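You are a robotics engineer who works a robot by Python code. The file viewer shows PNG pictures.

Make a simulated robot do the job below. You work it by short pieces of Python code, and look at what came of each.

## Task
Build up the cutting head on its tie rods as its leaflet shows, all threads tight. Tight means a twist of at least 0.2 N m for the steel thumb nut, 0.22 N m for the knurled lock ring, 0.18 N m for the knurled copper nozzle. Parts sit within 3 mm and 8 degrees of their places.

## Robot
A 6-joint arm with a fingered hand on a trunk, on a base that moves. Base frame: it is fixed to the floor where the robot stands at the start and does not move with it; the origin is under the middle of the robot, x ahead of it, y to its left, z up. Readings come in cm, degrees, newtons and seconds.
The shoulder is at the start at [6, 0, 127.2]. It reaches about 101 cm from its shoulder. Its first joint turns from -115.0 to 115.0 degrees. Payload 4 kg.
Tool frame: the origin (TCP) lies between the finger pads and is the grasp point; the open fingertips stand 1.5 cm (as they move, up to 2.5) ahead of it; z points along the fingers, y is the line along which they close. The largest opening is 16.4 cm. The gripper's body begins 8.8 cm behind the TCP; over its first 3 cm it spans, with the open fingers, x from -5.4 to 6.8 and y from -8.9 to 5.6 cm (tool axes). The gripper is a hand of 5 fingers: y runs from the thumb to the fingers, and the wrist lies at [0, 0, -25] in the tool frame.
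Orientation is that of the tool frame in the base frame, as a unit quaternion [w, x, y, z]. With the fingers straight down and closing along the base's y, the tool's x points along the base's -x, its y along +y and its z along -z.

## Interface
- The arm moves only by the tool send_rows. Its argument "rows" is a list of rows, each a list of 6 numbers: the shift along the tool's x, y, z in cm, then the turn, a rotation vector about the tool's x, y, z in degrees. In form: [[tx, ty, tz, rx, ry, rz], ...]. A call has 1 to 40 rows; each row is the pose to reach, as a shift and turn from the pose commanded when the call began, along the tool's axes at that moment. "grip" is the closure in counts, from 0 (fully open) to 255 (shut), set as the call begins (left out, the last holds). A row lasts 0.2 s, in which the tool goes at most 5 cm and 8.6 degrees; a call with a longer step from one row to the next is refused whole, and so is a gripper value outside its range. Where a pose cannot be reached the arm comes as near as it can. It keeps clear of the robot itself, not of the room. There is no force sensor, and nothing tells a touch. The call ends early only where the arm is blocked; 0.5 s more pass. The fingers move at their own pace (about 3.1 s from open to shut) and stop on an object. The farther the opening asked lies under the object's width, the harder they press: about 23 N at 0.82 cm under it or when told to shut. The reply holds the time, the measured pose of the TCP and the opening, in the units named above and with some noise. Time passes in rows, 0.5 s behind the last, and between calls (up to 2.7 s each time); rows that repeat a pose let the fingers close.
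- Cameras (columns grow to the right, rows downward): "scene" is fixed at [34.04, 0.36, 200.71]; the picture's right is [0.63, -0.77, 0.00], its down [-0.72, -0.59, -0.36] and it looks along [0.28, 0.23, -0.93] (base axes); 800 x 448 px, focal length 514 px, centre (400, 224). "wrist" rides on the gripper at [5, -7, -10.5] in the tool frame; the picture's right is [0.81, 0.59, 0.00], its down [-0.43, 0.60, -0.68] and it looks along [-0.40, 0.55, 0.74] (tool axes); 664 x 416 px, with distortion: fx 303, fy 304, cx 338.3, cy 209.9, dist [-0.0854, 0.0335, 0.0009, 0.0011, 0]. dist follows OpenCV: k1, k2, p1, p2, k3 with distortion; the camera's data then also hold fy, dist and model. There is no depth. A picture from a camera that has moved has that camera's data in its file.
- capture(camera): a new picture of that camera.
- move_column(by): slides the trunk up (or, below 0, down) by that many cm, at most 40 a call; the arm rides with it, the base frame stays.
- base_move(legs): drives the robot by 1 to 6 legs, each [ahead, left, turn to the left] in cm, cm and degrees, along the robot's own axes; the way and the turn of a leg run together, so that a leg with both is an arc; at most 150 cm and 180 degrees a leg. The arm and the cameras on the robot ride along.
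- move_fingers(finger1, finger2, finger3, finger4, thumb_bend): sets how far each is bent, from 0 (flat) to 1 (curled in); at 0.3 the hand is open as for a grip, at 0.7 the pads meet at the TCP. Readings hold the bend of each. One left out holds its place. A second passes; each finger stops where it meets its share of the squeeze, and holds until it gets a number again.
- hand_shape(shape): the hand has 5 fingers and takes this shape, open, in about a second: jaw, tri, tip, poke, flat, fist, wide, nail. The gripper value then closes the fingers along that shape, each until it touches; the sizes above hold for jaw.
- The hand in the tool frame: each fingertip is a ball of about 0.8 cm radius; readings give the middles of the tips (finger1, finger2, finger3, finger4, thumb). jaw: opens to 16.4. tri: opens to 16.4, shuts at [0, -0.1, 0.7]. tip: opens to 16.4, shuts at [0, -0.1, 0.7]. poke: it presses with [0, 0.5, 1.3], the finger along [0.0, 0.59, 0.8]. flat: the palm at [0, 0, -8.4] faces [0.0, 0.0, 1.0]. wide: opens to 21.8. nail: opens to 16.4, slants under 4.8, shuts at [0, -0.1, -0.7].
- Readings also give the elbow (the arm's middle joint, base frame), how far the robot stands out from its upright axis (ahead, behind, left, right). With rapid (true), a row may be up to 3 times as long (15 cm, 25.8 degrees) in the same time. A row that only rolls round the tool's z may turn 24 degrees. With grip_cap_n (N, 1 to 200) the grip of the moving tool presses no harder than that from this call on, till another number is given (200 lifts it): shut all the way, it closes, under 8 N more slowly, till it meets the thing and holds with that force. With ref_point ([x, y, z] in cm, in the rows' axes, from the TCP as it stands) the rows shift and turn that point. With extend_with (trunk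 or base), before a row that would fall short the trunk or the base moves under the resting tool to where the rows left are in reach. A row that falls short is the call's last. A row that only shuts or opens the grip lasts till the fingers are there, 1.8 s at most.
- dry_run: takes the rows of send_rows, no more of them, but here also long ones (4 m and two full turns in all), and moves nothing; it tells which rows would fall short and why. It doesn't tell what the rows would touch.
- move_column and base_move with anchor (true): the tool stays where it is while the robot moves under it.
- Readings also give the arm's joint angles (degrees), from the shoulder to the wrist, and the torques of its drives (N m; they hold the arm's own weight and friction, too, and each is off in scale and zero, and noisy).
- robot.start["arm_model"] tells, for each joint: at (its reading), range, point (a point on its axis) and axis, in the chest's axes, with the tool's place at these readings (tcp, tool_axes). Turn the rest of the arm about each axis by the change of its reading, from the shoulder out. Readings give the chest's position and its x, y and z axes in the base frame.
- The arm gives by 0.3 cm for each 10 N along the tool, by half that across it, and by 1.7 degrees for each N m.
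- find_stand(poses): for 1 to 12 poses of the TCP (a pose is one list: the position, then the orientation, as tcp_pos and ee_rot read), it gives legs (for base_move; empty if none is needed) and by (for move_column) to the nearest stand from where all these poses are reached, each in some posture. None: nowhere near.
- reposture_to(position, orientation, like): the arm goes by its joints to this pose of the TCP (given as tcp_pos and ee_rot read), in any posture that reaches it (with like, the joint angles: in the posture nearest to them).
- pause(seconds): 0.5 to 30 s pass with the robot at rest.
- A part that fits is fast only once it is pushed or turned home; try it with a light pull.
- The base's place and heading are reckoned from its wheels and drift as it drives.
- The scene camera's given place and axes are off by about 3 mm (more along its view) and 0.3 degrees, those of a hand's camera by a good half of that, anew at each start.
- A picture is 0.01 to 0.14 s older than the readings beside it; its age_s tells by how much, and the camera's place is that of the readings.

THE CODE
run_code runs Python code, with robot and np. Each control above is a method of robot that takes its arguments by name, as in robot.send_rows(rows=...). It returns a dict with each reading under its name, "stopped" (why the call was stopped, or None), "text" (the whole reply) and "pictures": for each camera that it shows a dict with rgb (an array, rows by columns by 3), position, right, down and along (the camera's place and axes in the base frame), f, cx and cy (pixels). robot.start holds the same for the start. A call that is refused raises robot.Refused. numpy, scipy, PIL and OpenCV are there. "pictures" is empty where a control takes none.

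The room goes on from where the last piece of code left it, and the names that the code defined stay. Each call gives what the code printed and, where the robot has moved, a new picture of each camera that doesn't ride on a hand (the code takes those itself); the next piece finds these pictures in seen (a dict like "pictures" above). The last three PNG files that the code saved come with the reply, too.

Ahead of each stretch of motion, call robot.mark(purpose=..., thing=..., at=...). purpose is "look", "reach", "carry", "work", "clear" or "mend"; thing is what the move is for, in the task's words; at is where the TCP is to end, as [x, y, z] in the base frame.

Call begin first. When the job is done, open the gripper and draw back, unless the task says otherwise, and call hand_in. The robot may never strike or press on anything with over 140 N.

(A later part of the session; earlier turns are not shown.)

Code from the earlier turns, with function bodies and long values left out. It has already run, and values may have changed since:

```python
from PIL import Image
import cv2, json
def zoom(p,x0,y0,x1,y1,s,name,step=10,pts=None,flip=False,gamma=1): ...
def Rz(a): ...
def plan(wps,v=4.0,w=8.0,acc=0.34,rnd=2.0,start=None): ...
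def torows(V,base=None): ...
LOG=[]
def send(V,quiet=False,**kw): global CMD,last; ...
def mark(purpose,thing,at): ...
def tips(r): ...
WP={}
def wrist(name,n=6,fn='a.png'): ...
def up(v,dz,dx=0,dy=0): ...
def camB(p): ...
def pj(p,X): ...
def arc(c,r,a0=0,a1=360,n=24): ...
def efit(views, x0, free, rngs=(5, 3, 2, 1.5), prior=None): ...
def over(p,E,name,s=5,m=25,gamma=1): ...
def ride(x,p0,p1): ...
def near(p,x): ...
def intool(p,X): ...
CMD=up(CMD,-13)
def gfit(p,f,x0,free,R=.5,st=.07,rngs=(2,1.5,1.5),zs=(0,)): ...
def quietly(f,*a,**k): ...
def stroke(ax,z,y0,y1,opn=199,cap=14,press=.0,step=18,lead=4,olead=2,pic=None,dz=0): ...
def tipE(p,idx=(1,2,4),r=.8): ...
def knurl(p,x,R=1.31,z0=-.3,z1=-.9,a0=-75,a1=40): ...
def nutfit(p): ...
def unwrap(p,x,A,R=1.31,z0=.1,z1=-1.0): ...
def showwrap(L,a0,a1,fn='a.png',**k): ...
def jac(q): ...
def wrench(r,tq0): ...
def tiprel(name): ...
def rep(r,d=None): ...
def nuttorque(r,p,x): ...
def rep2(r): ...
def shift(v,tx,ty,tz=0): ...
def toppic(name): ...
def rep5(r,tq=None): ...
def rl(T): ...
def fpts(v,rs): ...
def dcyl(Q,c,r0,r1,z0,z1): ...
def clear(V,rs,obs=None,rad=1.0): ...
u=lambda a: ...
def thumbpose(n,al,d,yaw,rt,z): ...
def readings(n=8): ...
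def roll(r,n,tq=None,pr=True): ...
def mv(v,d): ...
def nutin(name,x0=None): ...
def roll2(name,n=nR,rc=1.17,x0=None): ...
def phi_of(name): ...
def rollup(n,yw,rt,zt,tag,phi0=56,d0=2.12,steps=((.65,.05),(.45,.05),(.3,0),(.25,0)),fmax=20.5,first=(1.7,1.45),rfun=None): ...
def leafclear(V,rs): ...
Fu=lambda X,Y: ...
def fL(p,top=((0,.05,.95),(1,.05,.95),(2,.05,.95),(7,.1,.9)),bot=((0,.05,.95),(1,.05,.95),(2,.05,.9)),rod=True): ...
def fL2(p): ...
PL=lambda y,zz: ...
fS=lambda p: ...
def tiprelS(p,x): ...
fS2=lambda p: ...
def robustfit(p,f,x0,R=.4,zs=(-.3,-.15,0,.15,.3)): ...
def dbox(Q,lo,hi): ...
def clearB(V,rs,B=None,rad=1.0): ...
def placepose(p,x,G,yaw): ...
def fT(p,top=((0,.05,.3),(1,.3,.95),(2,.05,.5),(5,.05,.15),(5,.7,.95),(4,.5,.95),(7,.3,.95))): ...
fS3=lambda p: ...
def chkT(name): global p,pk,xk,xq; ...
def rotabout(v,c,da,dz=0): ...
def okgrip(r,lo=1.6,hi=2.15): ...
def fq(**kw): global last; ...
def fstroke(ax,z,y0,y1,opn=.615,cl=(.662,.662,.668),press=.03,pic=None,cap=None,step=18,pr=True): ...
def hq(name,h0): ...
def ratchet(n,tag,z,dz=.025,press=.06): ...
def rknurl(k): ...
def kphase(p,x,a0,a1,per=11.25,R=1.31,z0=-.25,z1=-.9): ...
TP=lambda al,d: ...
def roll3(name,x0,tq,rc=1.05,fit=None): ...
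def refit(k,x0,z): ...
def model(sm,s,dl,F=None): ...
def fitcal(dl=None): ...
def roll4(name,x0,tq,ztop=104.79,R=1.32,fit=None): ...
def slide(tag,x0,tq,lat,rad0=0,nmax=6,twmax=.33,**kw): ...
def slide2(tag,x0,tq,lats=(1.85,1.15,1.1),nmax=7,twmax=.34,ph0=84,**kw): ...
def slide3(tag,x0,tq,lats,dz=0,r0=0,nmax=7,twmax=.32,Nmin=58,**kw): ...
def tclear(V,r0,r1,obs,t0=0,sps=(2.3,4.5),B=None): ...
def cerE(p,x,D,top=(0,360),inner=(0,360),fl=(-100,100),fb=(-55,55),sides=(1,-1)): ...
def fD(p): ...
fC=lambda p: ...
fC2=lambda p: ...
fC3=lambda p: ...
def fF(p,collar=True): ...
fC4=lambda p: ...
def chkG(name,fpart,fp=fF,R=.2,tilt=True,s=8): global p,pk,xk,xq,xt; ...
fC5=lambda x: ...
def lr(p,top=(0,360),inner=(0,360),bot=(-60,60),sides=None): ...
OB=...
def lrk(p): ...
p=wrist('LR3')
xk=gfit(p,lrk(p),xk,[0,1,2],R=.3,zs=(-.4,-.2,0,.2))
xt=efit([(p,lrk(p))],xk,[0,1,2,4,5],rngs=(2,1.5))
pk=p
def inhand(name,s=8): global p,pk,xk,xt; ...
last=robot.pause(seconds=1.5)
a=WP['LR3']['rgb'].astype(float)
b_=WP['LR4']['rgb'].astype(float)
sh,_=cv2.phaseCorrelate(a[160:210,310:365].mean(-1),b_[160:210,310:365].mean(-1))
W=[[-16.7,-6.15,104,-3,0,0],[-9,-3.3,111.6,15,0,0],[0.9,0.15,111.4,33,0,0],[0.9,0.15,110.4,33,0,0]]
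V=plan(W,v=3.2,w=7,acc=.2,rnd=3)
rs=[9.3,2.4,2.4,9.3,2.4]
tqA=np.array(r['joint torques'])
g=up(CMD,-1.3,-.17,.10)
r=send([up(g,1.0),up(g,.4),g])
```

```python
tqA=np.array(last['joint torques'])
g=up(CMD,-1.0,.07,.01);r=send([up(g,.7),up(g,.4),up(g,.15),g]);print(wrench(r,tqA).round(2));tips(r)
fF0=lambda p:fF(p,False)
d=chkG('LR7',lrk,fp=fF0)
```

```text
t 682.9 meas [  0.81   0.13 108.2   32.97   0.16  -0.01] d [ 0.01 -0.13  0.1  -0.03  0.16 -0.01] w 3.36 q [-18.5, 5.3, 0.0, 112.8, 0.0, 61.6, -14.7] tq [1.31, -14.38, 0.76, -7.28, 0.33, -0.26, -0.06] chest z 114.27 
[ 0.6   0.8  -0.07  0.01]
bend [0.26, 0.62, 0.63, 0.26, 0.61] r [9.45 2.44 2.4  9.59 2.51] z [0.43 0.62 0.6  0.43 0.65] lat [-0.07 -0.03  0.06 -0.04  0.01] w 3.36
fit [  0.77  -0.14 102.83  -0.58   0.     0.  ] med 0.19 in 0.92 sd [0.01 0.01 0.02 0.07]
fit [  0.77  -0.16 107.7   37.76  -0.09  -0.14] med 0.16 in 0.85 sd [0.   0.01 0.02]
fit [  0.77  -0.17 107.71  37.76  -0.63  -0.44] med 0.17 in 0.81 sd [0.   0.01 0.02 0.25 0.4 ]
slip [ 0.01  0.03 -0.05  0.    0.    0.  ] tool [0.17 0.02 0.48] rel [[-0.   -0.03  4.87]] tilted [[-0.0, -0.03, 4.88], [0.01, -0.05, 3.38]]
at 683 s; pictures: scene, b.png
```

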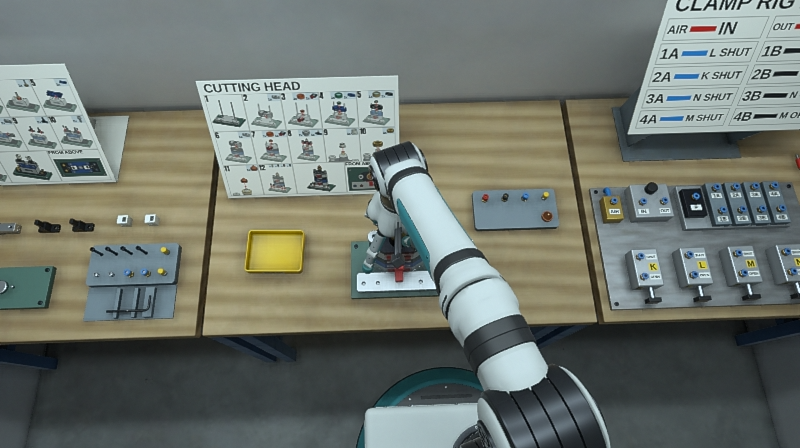

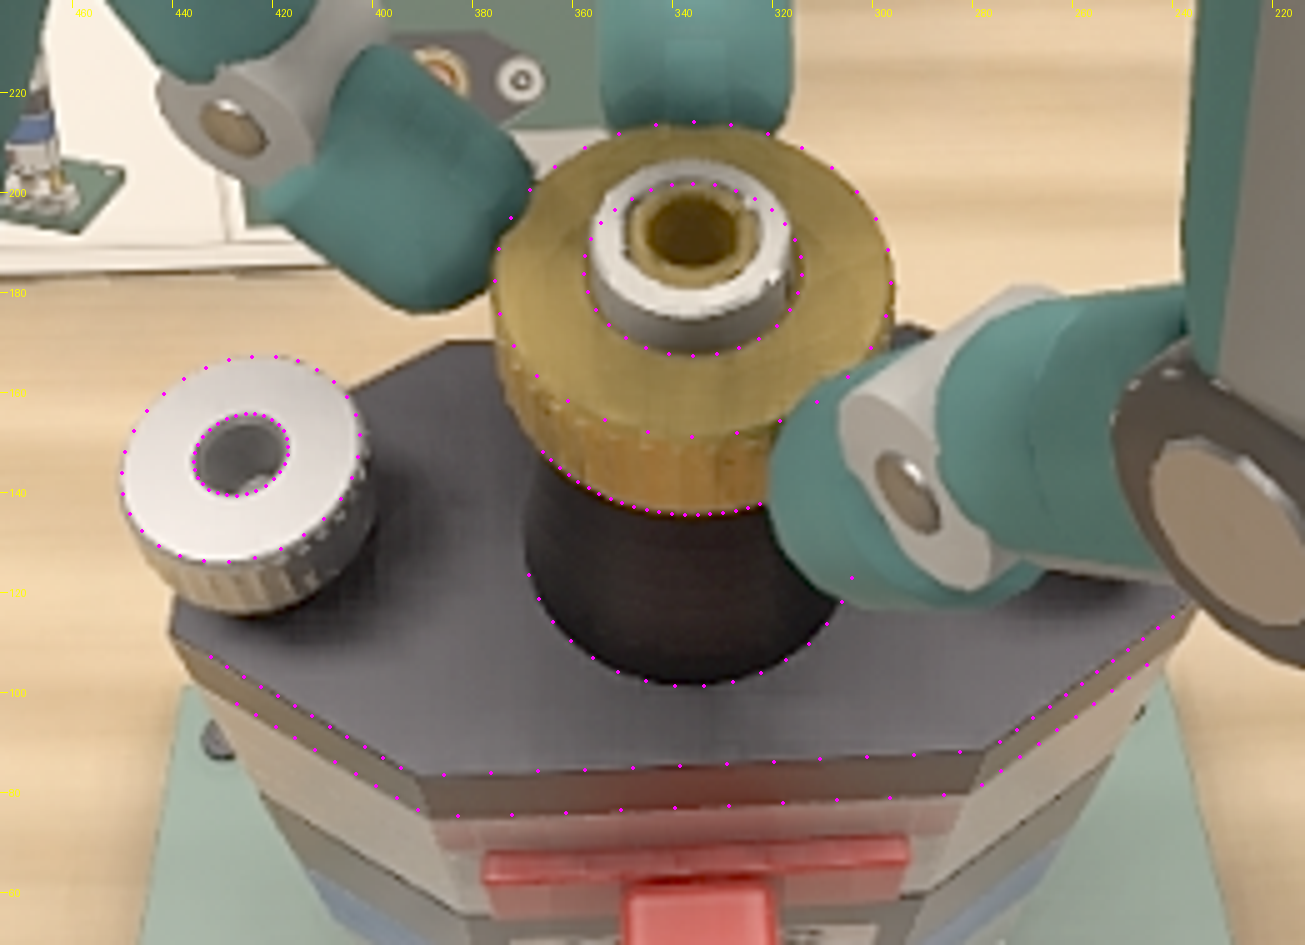

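```python
g=up(CMD,-.2);r=send([up(g,.1),g]);print(wrench(r,tqA).round(2));tips(r)
d=chkG('LR8',lrk,fp=fF0)
```

```text
t 683.8 meas [  0.81   0.16 108.15  32.97   0.16  -0.01] d [ 0.01 -0.1   0.25 -0.03  0.16 -0.01] w 3.37 q [-18.5, 5.5, 0.0, 112.8, 0.0, 61.6, -14.7] tq [0.84, -14.48, 0.77, -7.22, 0.27, -0.73, -0.05] chest z 114.27 
[0.18 2.54 1.48 0.01]
bend [0.26, 0.62, 0.63, 0.26, 0.61] r [9.45 2.33 2.33 9.59 2.51] z [0.43 0.56 0.53 0.38 0.65] lat [-0.07  0.04 -0.13 -0.09  0.01] w 3.37
fit [  0.77  -0.15 102.84  -0.57   0.     0.  ] med 0.19 in 0.93 sd [0.01 0.01 0.02 0.07]
fit [  0.76  -0.17 107.71  37.76  -0.09  -0.15] med 0.13 in 0.86 sd [0.   0.01 0.02]
fit [  0.76  -0.17 107.71  37.76  -0.49  -0.71] med 0.15 in 0.84 sd [0.   0.01 0.02 0.25 0.39]
slip [-0.01 -0.04  0.06  0.    0.    0.  ] tool [ 0.2  -0.01  0.42] rel [[-0.01 -0.03  4.87]] tilted [[-0.01, -0.03, 4.87], [0.01, -0.04, 3.37]]
at 684 s; pictures: scene, b.png
```

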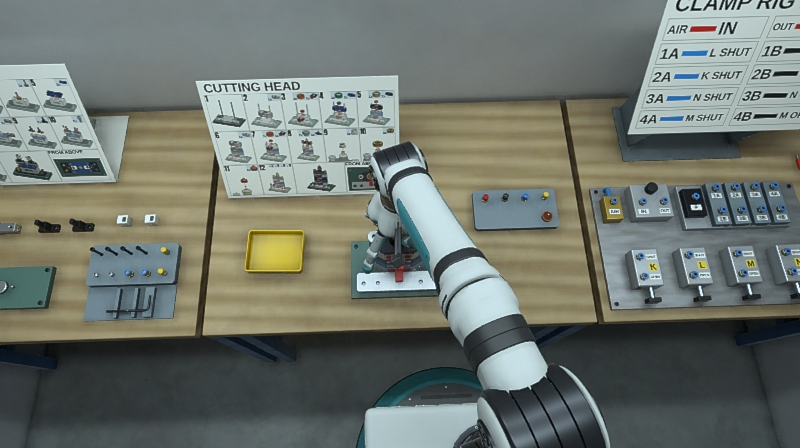

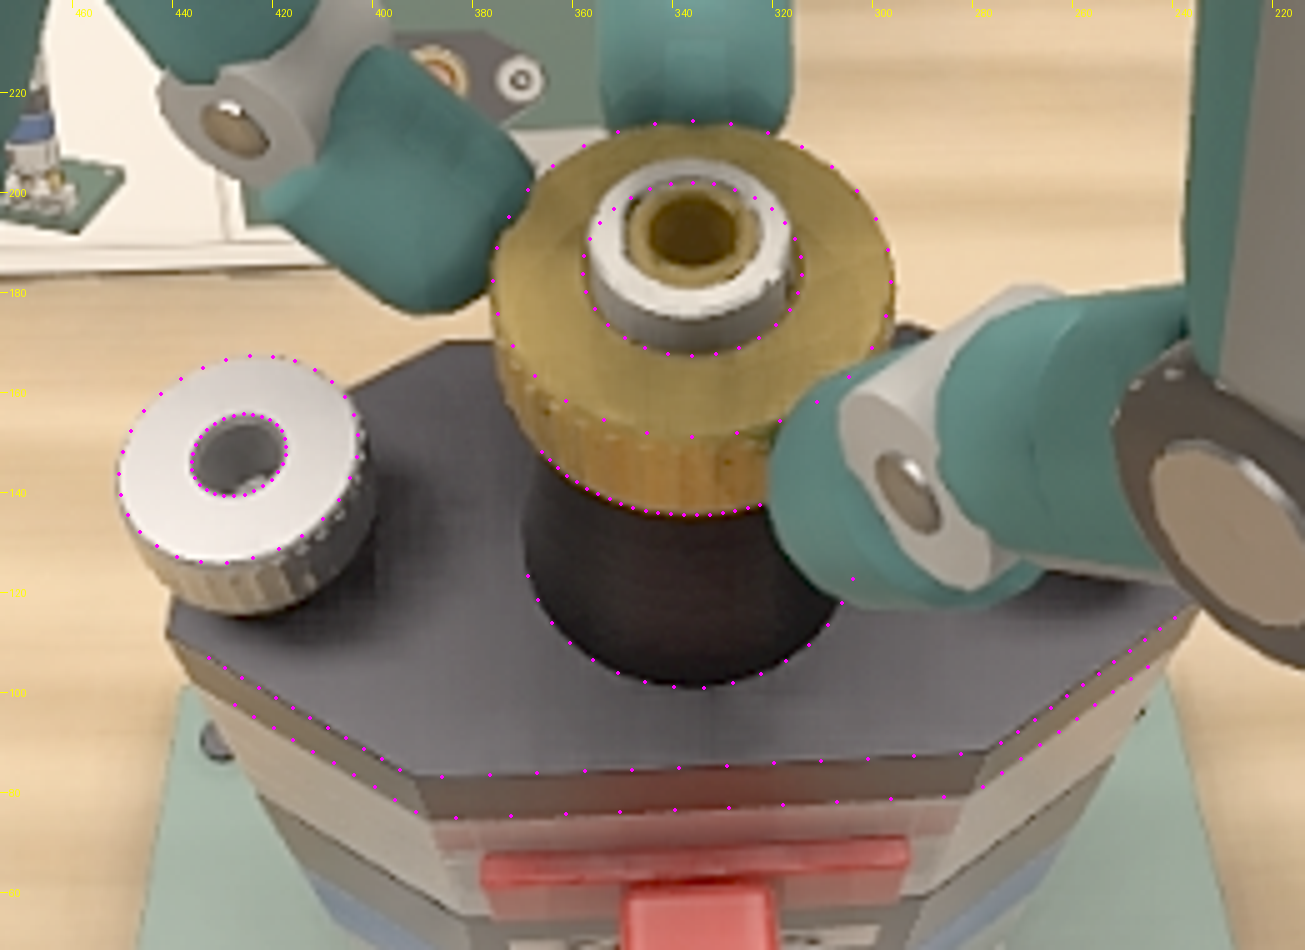

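```python
mark('work','knurled lock ring',[0.75,0.1,107.6])
axc=np.array([0.73,0.10]);off=CMD[:2]-axc;y0=CMD[3];z0=CMD[2]
Y=np.r_[y0-8,np.linspace(y0-24,-135,8)]
V=[np.r_[axc+(Rz(y-y0)[:2,:2]@off),z0-.05*(y0-y)/168,y,0,0] for y in Y]
print(robot.dry_run(rows=torows(V))['text'])
print(clear(V,[9.4,2.4,2.4,9.4,2.4],{k:OB[k] for k in ('nutR','nutL')}))
r=send(V);print(wrench(r,tqA).round(2));tips(r)
p=wrist('LR9');xk=quietly(gfit,p,lrk(p),np.r_[.76,-.15,107.65,0,0,0],[0,1,2],R=.4,zs=(-.2,0,.2));print(intool(p,xk[:3]).round(2));over(p,lrk(p)(xk),'b.png',s=8,m=50,gamma=.7)
```

```text
every row is in reach
fingertips at the last pose, as now bent (base frame): [[69.6, 24.0, 107.5], [61.7, 19.7, 107.4], [58.9, 20.0, 107.4], [51.5, 25.3, 107.6], [60.6, 24.2, 107.4]]
{'nutR': [6.41, 1.68, 1.61, 3.2, 2.78], 'nutL': [2.95, 1.93, 3.93, 3.95, 1.58]}
t 686.1 meas [   0.66   -0.09  108.06 -135.07    0.16    0.17] d [-0.03 -0.02  0.21 -0.07  0.16  0.17] w 3.32 q [-18.8, 5.0, 0.0, 113.4, 0.1, 61.3, 153.5] tq [0.68, -14.32, 0.76, -6.66, 0.44, -0.23, 0.0] chest z 114.27 
[-1.09 -1.04  1.04  0.06]
bend [0.27, 0.62, 0.63, 0.27, 0.61] r [9.27 2.47 2.23 9.41 2.43] z [0.49 0.67 0.67 0.48 0.55] lat [0.04 0.02 0.11 0.03 0.01] w 3.32
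fit [  0.64  -0.04 107.74   0.     0.     0.  ] med 0.16 in 0.86 sd [0.01 0.01 0.02]
[0.26 0.08 0.43]
at 686 s; pictures: scene, a.png, b.png
```

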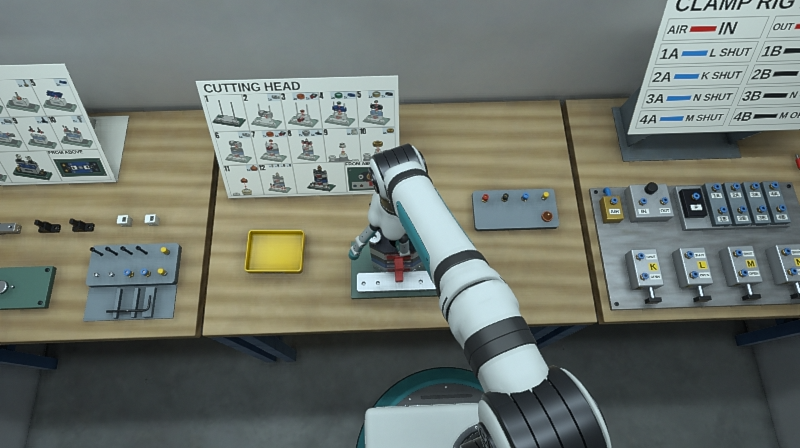

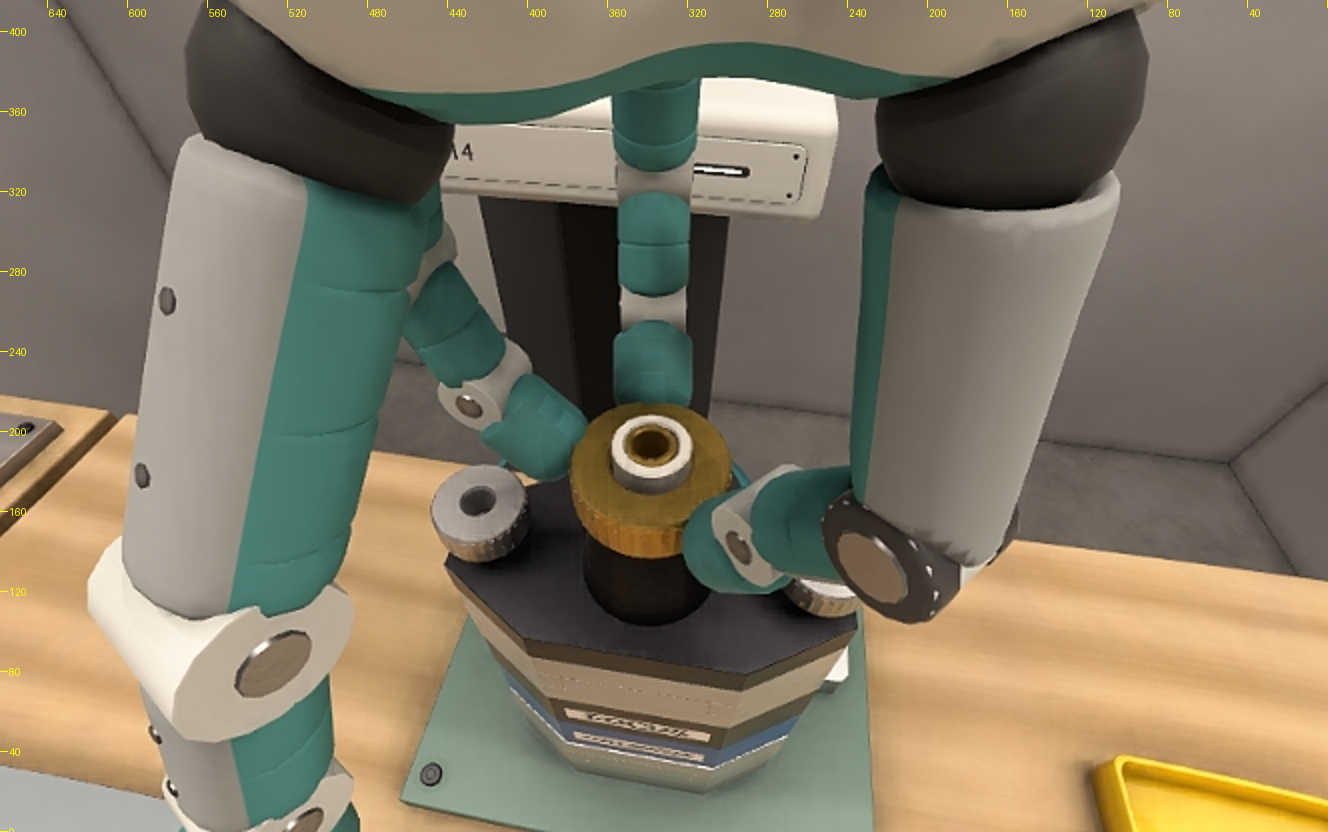

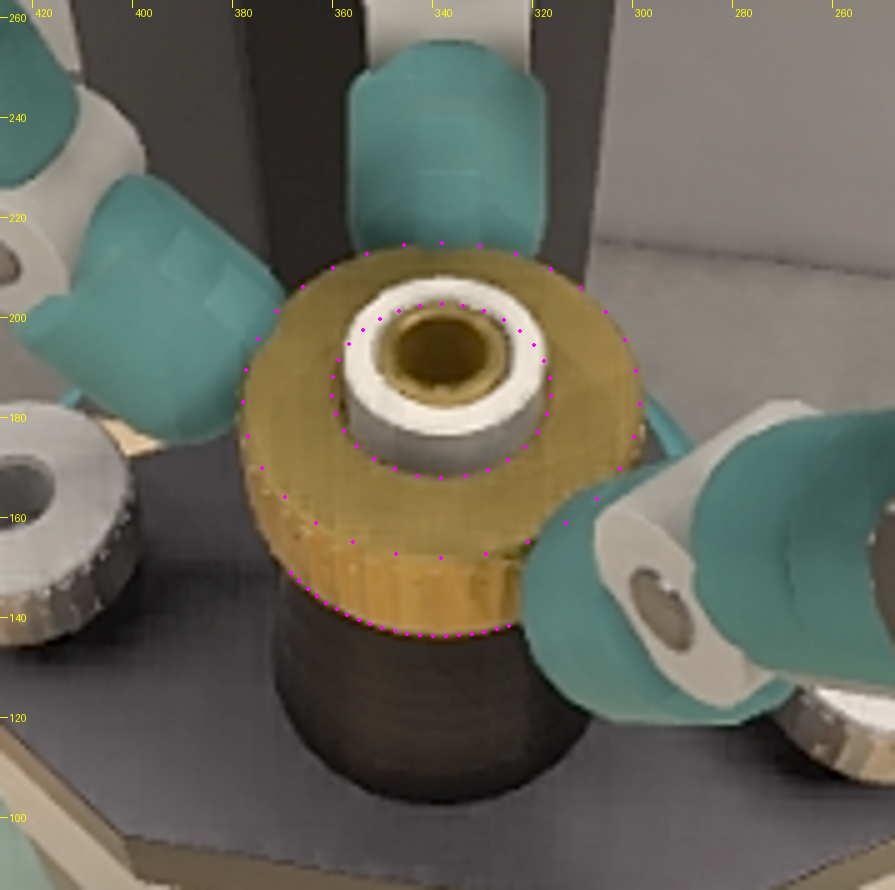

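```python
def lrH(p):
    def f(x):
        a=near(p,np.r_[x[:3],0,0,0]);c=x[:3];t=c-[0,0,x[3]]
        return np.r_[arc(c,.885,0,360,24),arc(c,.61,a+90,a+270,8)[:0],arc(t,1.81,a-100,a+10,14),arc(t,1.81,a+60,a+150,10),arc(t,1.81,a+200,a+230,4),arc(t-[0,0,1.32],1.81,a-50,a+15,10),arc(t,1.0,a-80,a+80,10)]
    return f
def ringH(name,d0,fn='b.png'):
    p=WP[name];x=quietly(gfit,p,lrH(p),np.r_[.72,-.08,108.2,d0],[0,1,2,3],R=.4,zs=(-.2,-.1,0,.1,.2));print(name,'ring top below ceramic top %.3f'%x[3],'tool',intool(p,x[:3]-[0,0,x[3]]).round(2))
    if fn: over(p,lrH(p)(x),fn,s=8,m=40,gamma=.7)
    return x
ringH('LR8',.47,None);ringH('LR9',.52,None)
axc=np.array([0.73,0.08])
r=stroke(axc,107.38,175,-135,opn=180,cap=9,press=.04,step=22,pic='LS0');print(wrench(r,tqA).round(2))
ringH('LS0',.52,'a.png');wrist('LS0e',fn=None);ringH('LS0e',.62)
```

```text
fit [  0.75  -0.18 108.16   0.45] med 0.22 in 0.96 sd [0.   0.01 0.02 0.01]
LR8 ring top below ceramic top 0.446 tool [ 0.21 -0.01  0.42]
fit [  0.61   0.01 108.29   0.48] med 0.21 in 0.88 sd [0.   0.01 0.02 0.01]
LR9 ring top below ceramic top 0.481 tool [0.27 0.03 0.36]
t 694.0 d [ 0.05 -0.1   0.11 -0.18 -0.01  0.32] tq [0.53, -14.78, 0.86, -7.03, 0.74, -0.46, -0.06] w 3.27 bend [0.2, 0.62, 0.62, 0.27, 0.62] r [10.08  2.42  2.45  9.43  2.37] z [0.17 0.64 0.7  0.4  0.59] lat [0.03 0.03 0.17 0.06 0.  ] w 3.27
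[-1.76 -2.37  0.81  0.02]
fit [  0.79  -0.12 108.23   0.51] med 0.27 in 0.86 sd [0.01 0.01 0.02 0.01]
LS0 ring top below ceramic top 0.509 tool [ 0.1   0.15 -0.12]
fit [  0.81  -0.05 108.37   0.57] med 0.24 in 0.92 sd [0.   0.02 0.02 0.01]
LS0e ring top below ceramic top 0.567 tool [ 0.06  0.08 -0.21]
at 694 s; pictures: scene, a.png, b.png
```

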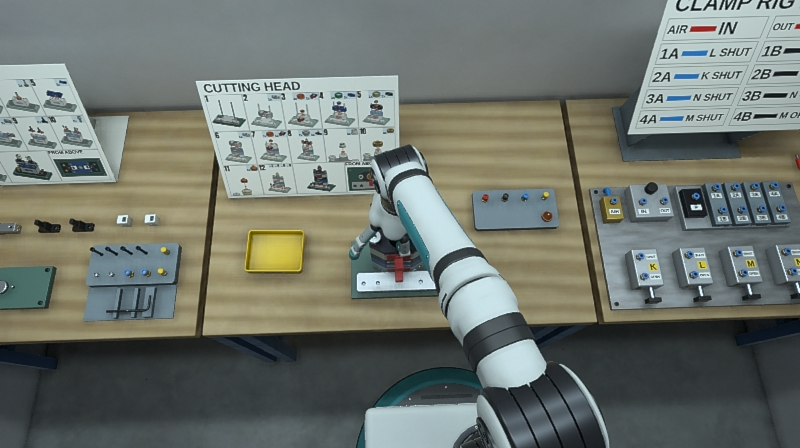

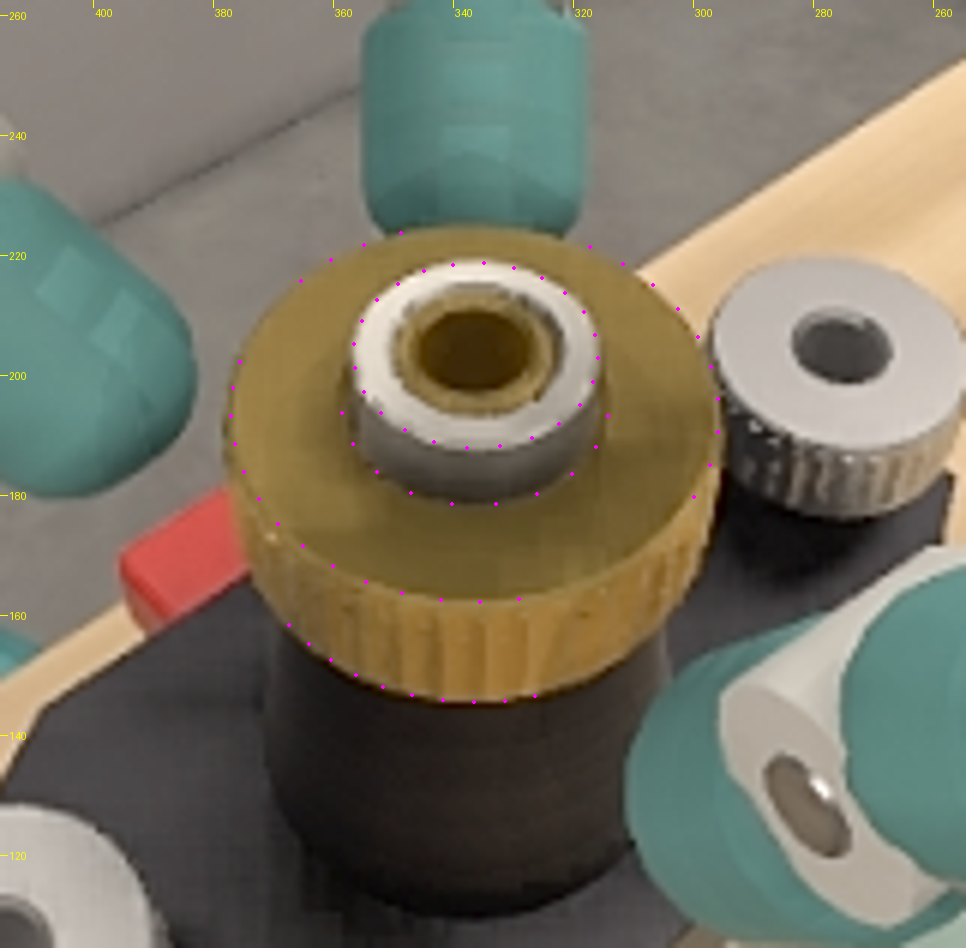

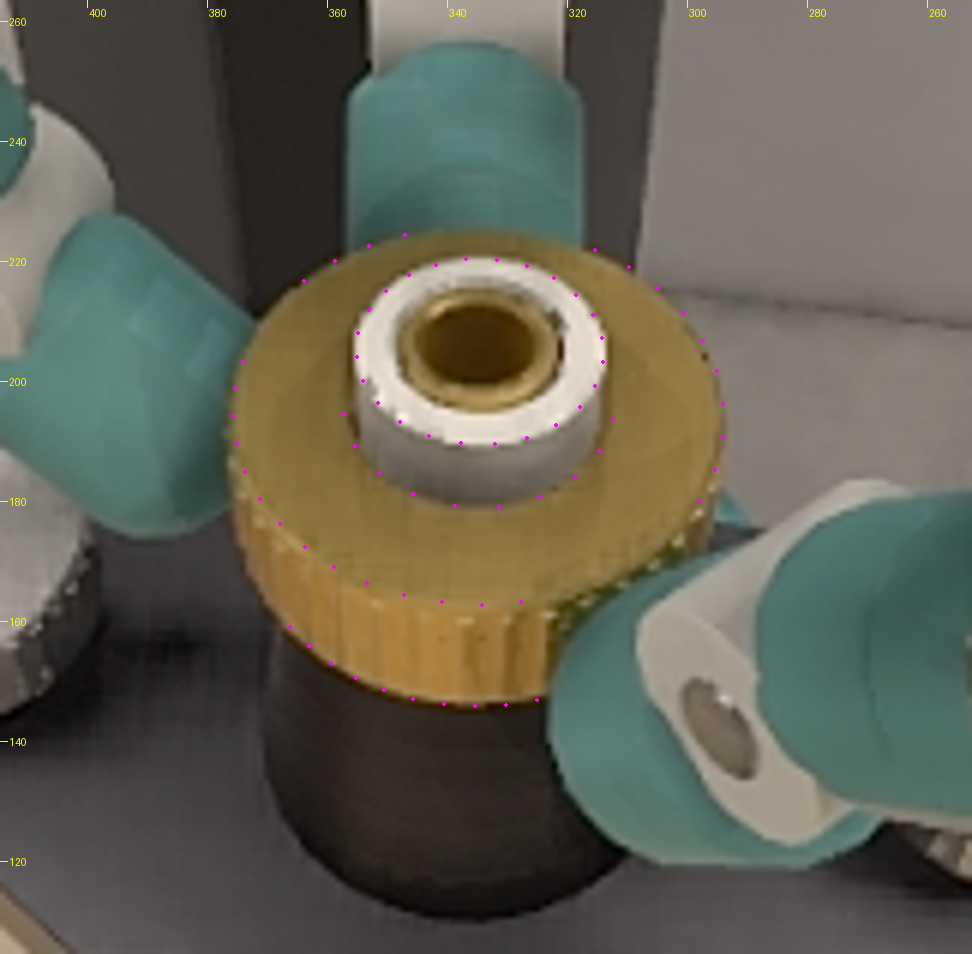

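```python
axc=np.array([0.72,0.10])
for i,z in [(1,107.36),(2,107.28)]:
    r=stroke(axc,z,175,-135,opn=180,cap=9,press=.06,step=22,pic='LS%d'%i);w=wrench(r,tqA);print(w.round(2))
    ringH('LS%d'%i,.51+.086*i,None);wrist('LS%de'%i,fn=None);ringH('LS%de'%i,.57+.086*i)
    if not okgrip(r,2.15,2.7) or w[3]>.14: break
```

```text
t 701.8 d [-0.05 -0.16  0.17 -0.18  0.07  0.25] tq [1.13, -16.23, 0.8, -8.09, -0.1, -0.9, -0.02] w 3.16 bend [0.18, 0.62, 0.62, 0.27, 0.63] r [10.32  2.46  2.42  9.51  2.27] z [0.07 0.69 0.67 0.55 0.67] lat [ 0.01 -0.03  0.07  0.03  0.06] w 3.16
[ 1.92 -2.38 -0.72  0.03]
fit [  0.81  -0.01 108.22   0.58] med 0.25 in 0.92 sd [0.01 0.01 0.02 0.01]
LS1 ring top below ceramic top 0.582 tool [ 0.16  0.17 -0.12]
fit [  0.66  -0.14 108.29   0.65] med 0.2 in 0.93 sd [0.   0.01 0.02 0.01]
LS1e ring top below ceramic top 0.654 tool [ 0.14  0.17 -0.15]
t 710.1 d [-0.04 -0.18  0.13  0.16 -0.08  0.08] tq [1.62, -16.3, 0.9, -7.98, -0.04, -0.37, -0.02] w 3.01 bend [0.21, 0.61, 0.62, 0.27, 0.63] r [10.01  2.55  2.46  9.42  2.23] z [0.18 0.68 0.57 0.44 0.64] lat [-0.03  0.11  0.11 -0.02  0.03] w 3.01
[ 1.06 -0.51 -2.32  0.04]
fit [  0.77  -0.19 108.26   0.68] med 0.19 in 0.93 sd [0.01 0.01 0.02 0.01]
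LS2 ring top below ceramic top 0.683 tool [ 0.12  0.17 -0.1 ]
fit [  0.7   -0.07 108.27   0.72] med 0.21 in 0.9 sd [0.   0.01 0.02 0.01]
LS2e ring top below ceramic top 0.724 tool [ 0.16  0.18 -0.13]
at 710 s; pictures: scene, b.png
```

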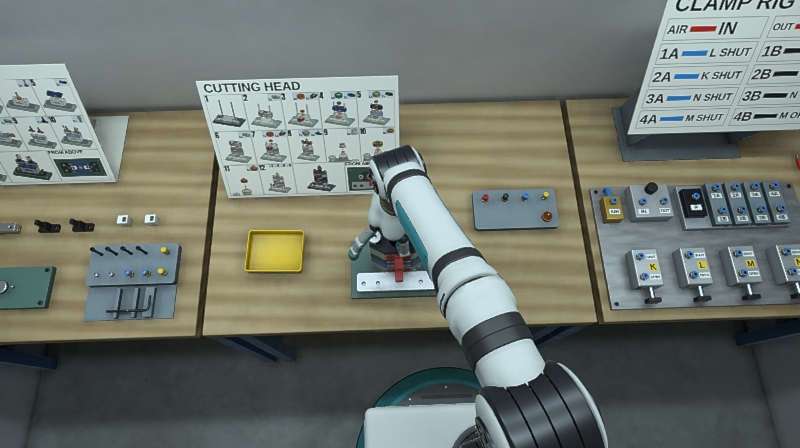

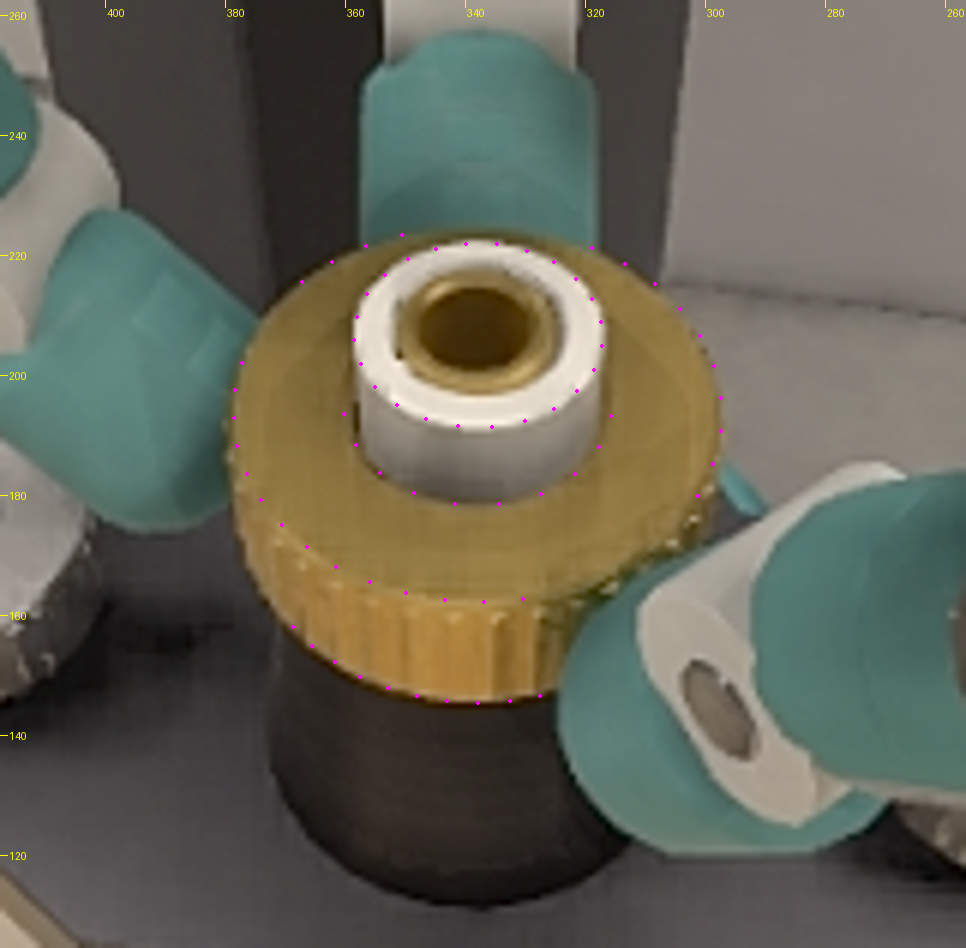

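```python
for i,z in [(3,107.2)]:
    r=stroke(axc,z,175,-135,opn=180,cap=9,press=.06,step=22,pic='LS%d'%i);w=wrench(r,tqA);print(w.round(2))
    ringH('LS%d'%i,.51+.08*i,None);wrist('LS%de'%i,fn=None);ringH('LS%de'%i,.57+.08*i)
```

```text
t 718.7 d [ 0.05 -0.11  0.21  0.16  0.41 -0.07] tq [0.33, -14.02, 0.78, -6.78, 0.6, -0.19, 0.08] w 3.17 bend [0.27, 0.62, 0.62, 0.26, 0.63] r [9.37 2.56 2.45 9.46 2.26] z [0.48 0.67 0.71 0.48 0.64] lat [-0.02  0.05  0.2  -0.03 -0.01] w 3.17
[-1.73 -1.24  0.89  0.14]
fit [  0.88  -0.15 108.29   0.77] med 0.25 in 0.94 sd [0.01 0.01 0.02 0.01]
LS3 ring top below ceramic top 0.770 tool [ 0.09  0.15 -0.1 ]
fit [  0.73  -0.15 108.27   0.73] med 0.26 in 0.86 sd [0.   0.02 0.02 0.01]
LS3e ring top below ceramic top 0.731 tool [ 0.09  0.13 -0.17]
at 719 s; pictures: scene, b.png
```

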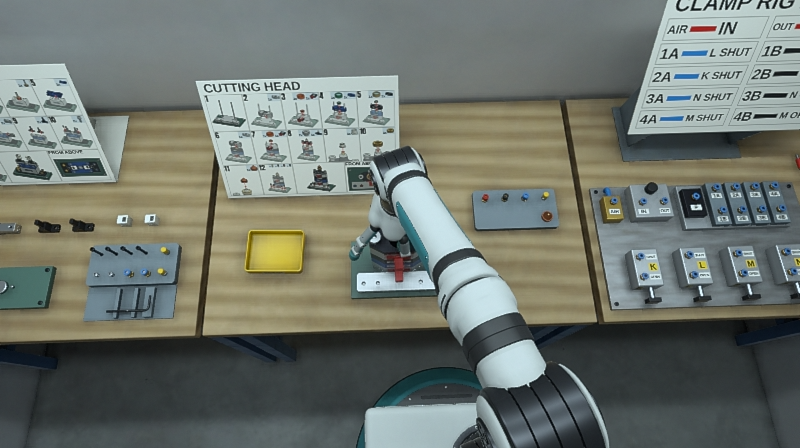

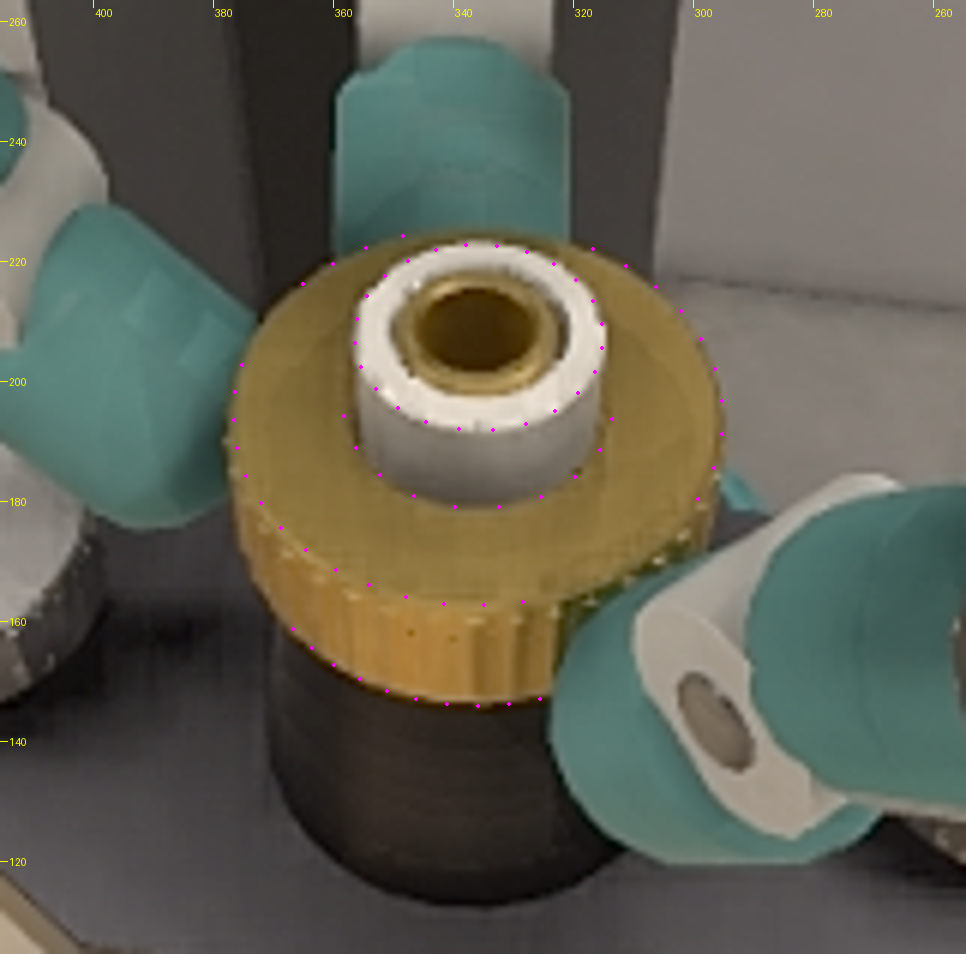

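```python
def avgtq(n=4):
    global last
    T=[]
    for i in range(n):
        last=robot.pause(seconds=.5);T.append(last['joint torques'])
    return np.array(T)
print([ (round(c[3]),r_['joint torques'][6]) for c,r_ in LOG[-18:]])
r=stroke(axc,107.2,-80,-112,opn=180,cap=200,press=.0,step=8,lead=6,pic='LS4');print(wrench(r,tqA).round(2),LOG[-2][1]['joint torques'])
T=avgtq(2);print(T[:,6]);tips(last)
wrist('LS4e',fn=None);ringH('LS4',.73,'a.png');ringH('LS4e',.73)
```

```text
[(33, 0.0), (-5, -0.06), (-5, -0.04), (-5, 0.01), (-5, -0.01), (33, -0.02), (33, -0.07), (33, -0.06), (33, -0.05), (-135, 0.0), (175, 0.03), (-135, -0.06), (175, 0.0), (-135, -0.02), (175, -0.02), (-135, -0.02), (175, 0.01), (-135, 0.08)]
t 722.6 d [ 0.05 -0.15  0.11  0.64  0.    0.  ] tq [1.16, -14.96, 0.68, -7.29, 0.43, 0.14, 0.26] w 3.27 bend [0.17, 0.62, 0.62, 0.17, 0.62] r [10.47  2.45  2.41 10.53  2.19] z [-0.05  0.7   0.66  0.01  0.5 ] lat [-0.06  0.51  0.27  0.02 -0.01] w 3.27
[-1.28 -0.03 -1.79  0.32] [1.31, -13.97, 0.8, -7.02, 0.12, -0.08, 0.01]
[0.25 0.32]
bend [0.17, 0.62, 0.62, 0.17, 0.62] r [10.47  2.39  2.4  10.53  2.19] z [-0.05  0.71  0.54  0.01  0.5 ] lat [-0.06  0.18  0.19  0.02 -0.01] w 3.29
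fit [  0.84  -0.06 108.23   0.72] med 0.27 in 0.96 sd [0.01 0.01 0.02 0.01]
LS4 ring top below ceramic top 0.716 tool [ 0.08  0.26 -0.1 ]
fit [  0.73  -0.08 108.26   0.73] med 0.29 in 0.92 sd [0.01 0.01 0.02 0.01]
LS4e ring top below ceramic top 0.731 tool [ 0.06  0.22 -0.12]
at 724 s; pictures: scene, a.png, b.png
```

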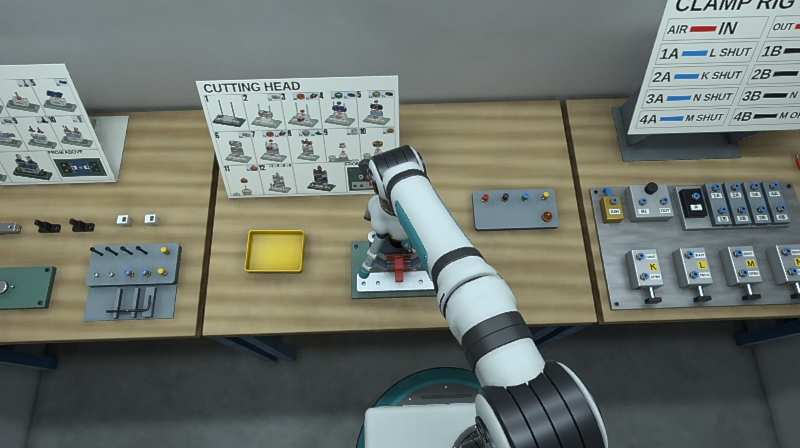

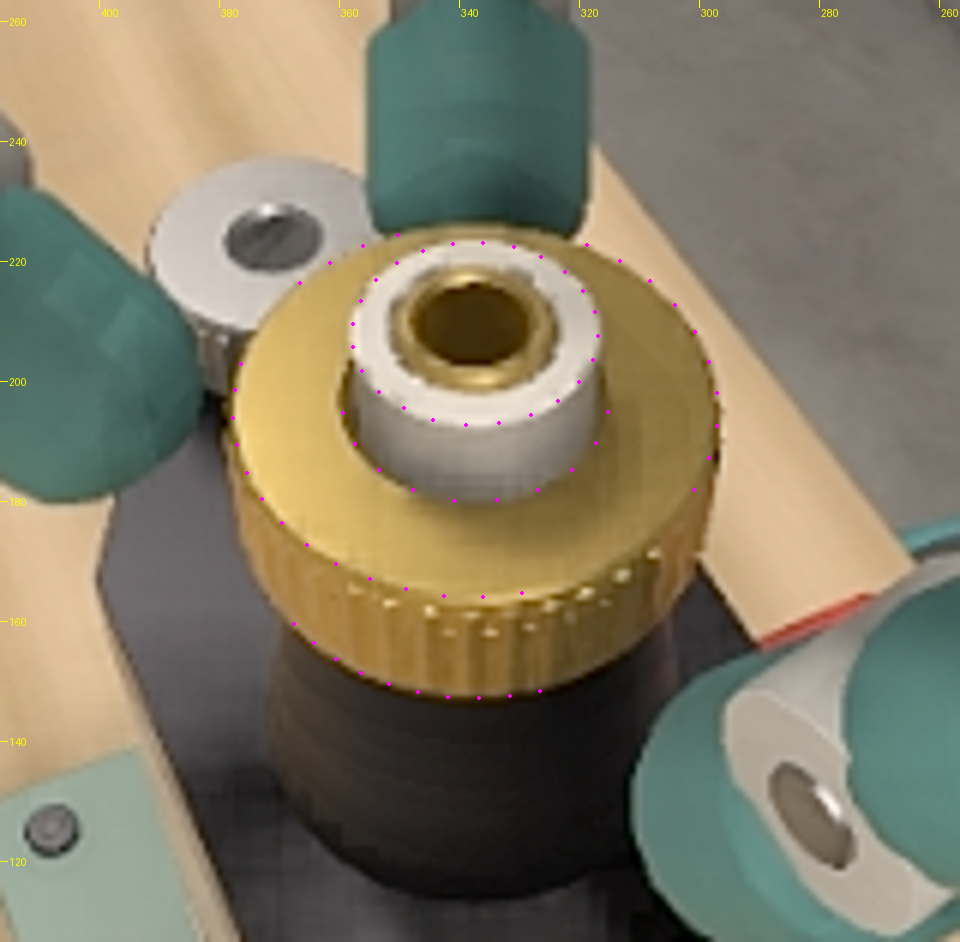

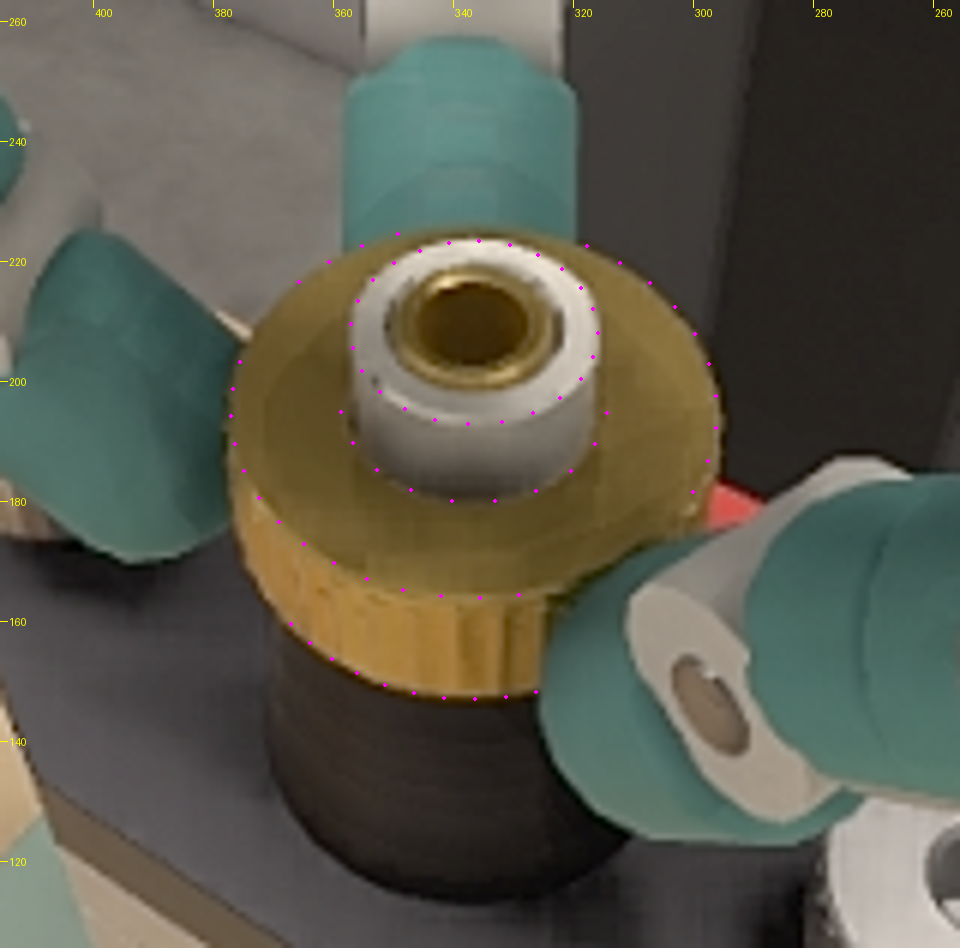

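```python
def crops(names,X,h=40,s=400,fn='a.png',nc=3,gamma=1):
    ims=[]
    for n in names:
        p=WP[n];uu=pj(p,[X])[0];print(n,uu.round(0),p.get('cmd',np.zeros(6)).round(1),np.linalg.norm(camB(p)[0]-X).round(1))
        x0,y0=int(uu[0])-h,int(uu[1])-h
        a=np.pad(p['rgb'],((300,300),(300,300),(0,0)))
        c=a[y0+300:y0+300+2*h,x0+300:x0+300+2*h][::-1,::-1];c=(255*(c/255.)**gamma).astype(np.uint8);ims.append(cv2.resize(np.ascontiguousarray(c),(s,s),interpolation=cv2.INTER_CUBIC))
    while len(ims)%nc: ims.append(np.zeros((s,s,3),np.uint8))
    Image.fromarray(np.concatenate([np.concatenate(ims[i:i+nc],1) for i in range(0,len(ims),nc)])).save(fn)
X=np.array([36.6,9.9,87.2]);L=[]
for n,p in WP.items():
    C,R=camB(p);uu=pj(p,[X])[0]
    if (R@(X-C))[2]>.55*np.linalg.norm(X-C) and 10<uu[0]<654 and 10<uu[1]<406: L.append((round(np.linalg.norm(C-X),1),n))
L.sort();print(L[:40])
crops([n for _,n in L[:12]],X,nc=4,s=330)
```

```text
[(np.float64(13.3), 'E1'), (np.float64(13.8), 'E3'), (np.float64(15.1), 'E2'), (np.float64(16.5), 'E4'), (np.float64(18.8), 'E0'), (np.float64(21.6), 'C1x'), (np.float64(21.6), 'C2x'), (np.float64(24.4), 'C0x'), (np.float64(25.4), 'Q1'), (np.float64(30.1), 'Q0'), (np.float64(32.0), 'A1'), (np.float64(35.7), 'A0'), (np.float64(35.7), 'D3'), (np.float64(35.7), 'D4'), (np.float64(38.9), 'D2'), (np.float64(45.1), 'ZC'), (np.float64(45.3), 'V0'), (np.float64(45.4), 'ZCl0'), (np.float64(45.5), 'V9'), (np.float64(45.7), 'T2'), (np.float64(45.9), 'T15'), (np.float64(46.0), 'V1'), (np.float64(46.1), 'T9'), (np.float64(46.2), 'V2'), (np.float64(46.3), 'T8'), (np.float64(46.3), 'V3'), (np.float64(46.3), 'V4'), (np.float64(46.4), 'T3'), (np.float64(46.4), 'V6'), (np.float64(46.5), 'T4'), (np.float64(46.5), 'T4b'), (np.float64(46.6), 'U0'), (np.float64(46.6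), 'V5'), (np.float64(46.7), 'T10'), (np.float64(46.8), 'U1'), (np.float64(46.9), 'T11'), (np.float64(46.9), 'T12'), (np.float64(47.4), 'T5'), (np.float64(47.4), 'T6'), (np.float64(47.5), 'T0')]
E1 [511. 140.] [ 36.6   2.7  86.8 -78.5   0.   -0. ] 13.3
E3 [507. 158.] [ 36.    2.7  86.9 -76.    0.   -0. ] 13.8
E2 [489. 113.] [ 36.6   2.7  89.  -78.5   0.   -0. ] 15.1
E4 [480. 121.] [ 36.    2.7  90.1 -76.    0.   -0. ] 16.5
E0 [455.  88.] [ 36.4   3.   93.3 -77.    0.   -0. ] 18.8
C1x [304. 318.] [29.9  1.8 86.5  8.   0.   0. ] 21.6
C2x [306. 318.] [30.   1.8 86.3  7.   0.   0. ] 21.6
C0x [311. 262.] [29.9  1.6 91.3  8.   0.   0. ] 24.4
Q1 [ 68. 282.] [20.5  1.5 87.  42.   0.   0. ] 25.4
Q0 [218. 294.] [20.4  1.4 91.5 10.   0.   0. ] 30.1
A1 [304. 357.] [23.9 -7.1 88.5  8.   0.   0. ] 32.0
A0 [310. 289.] [23.9 -7.2 96.   8.   0.   0. ] 35.7
at 724 s; pictures: a.png
```

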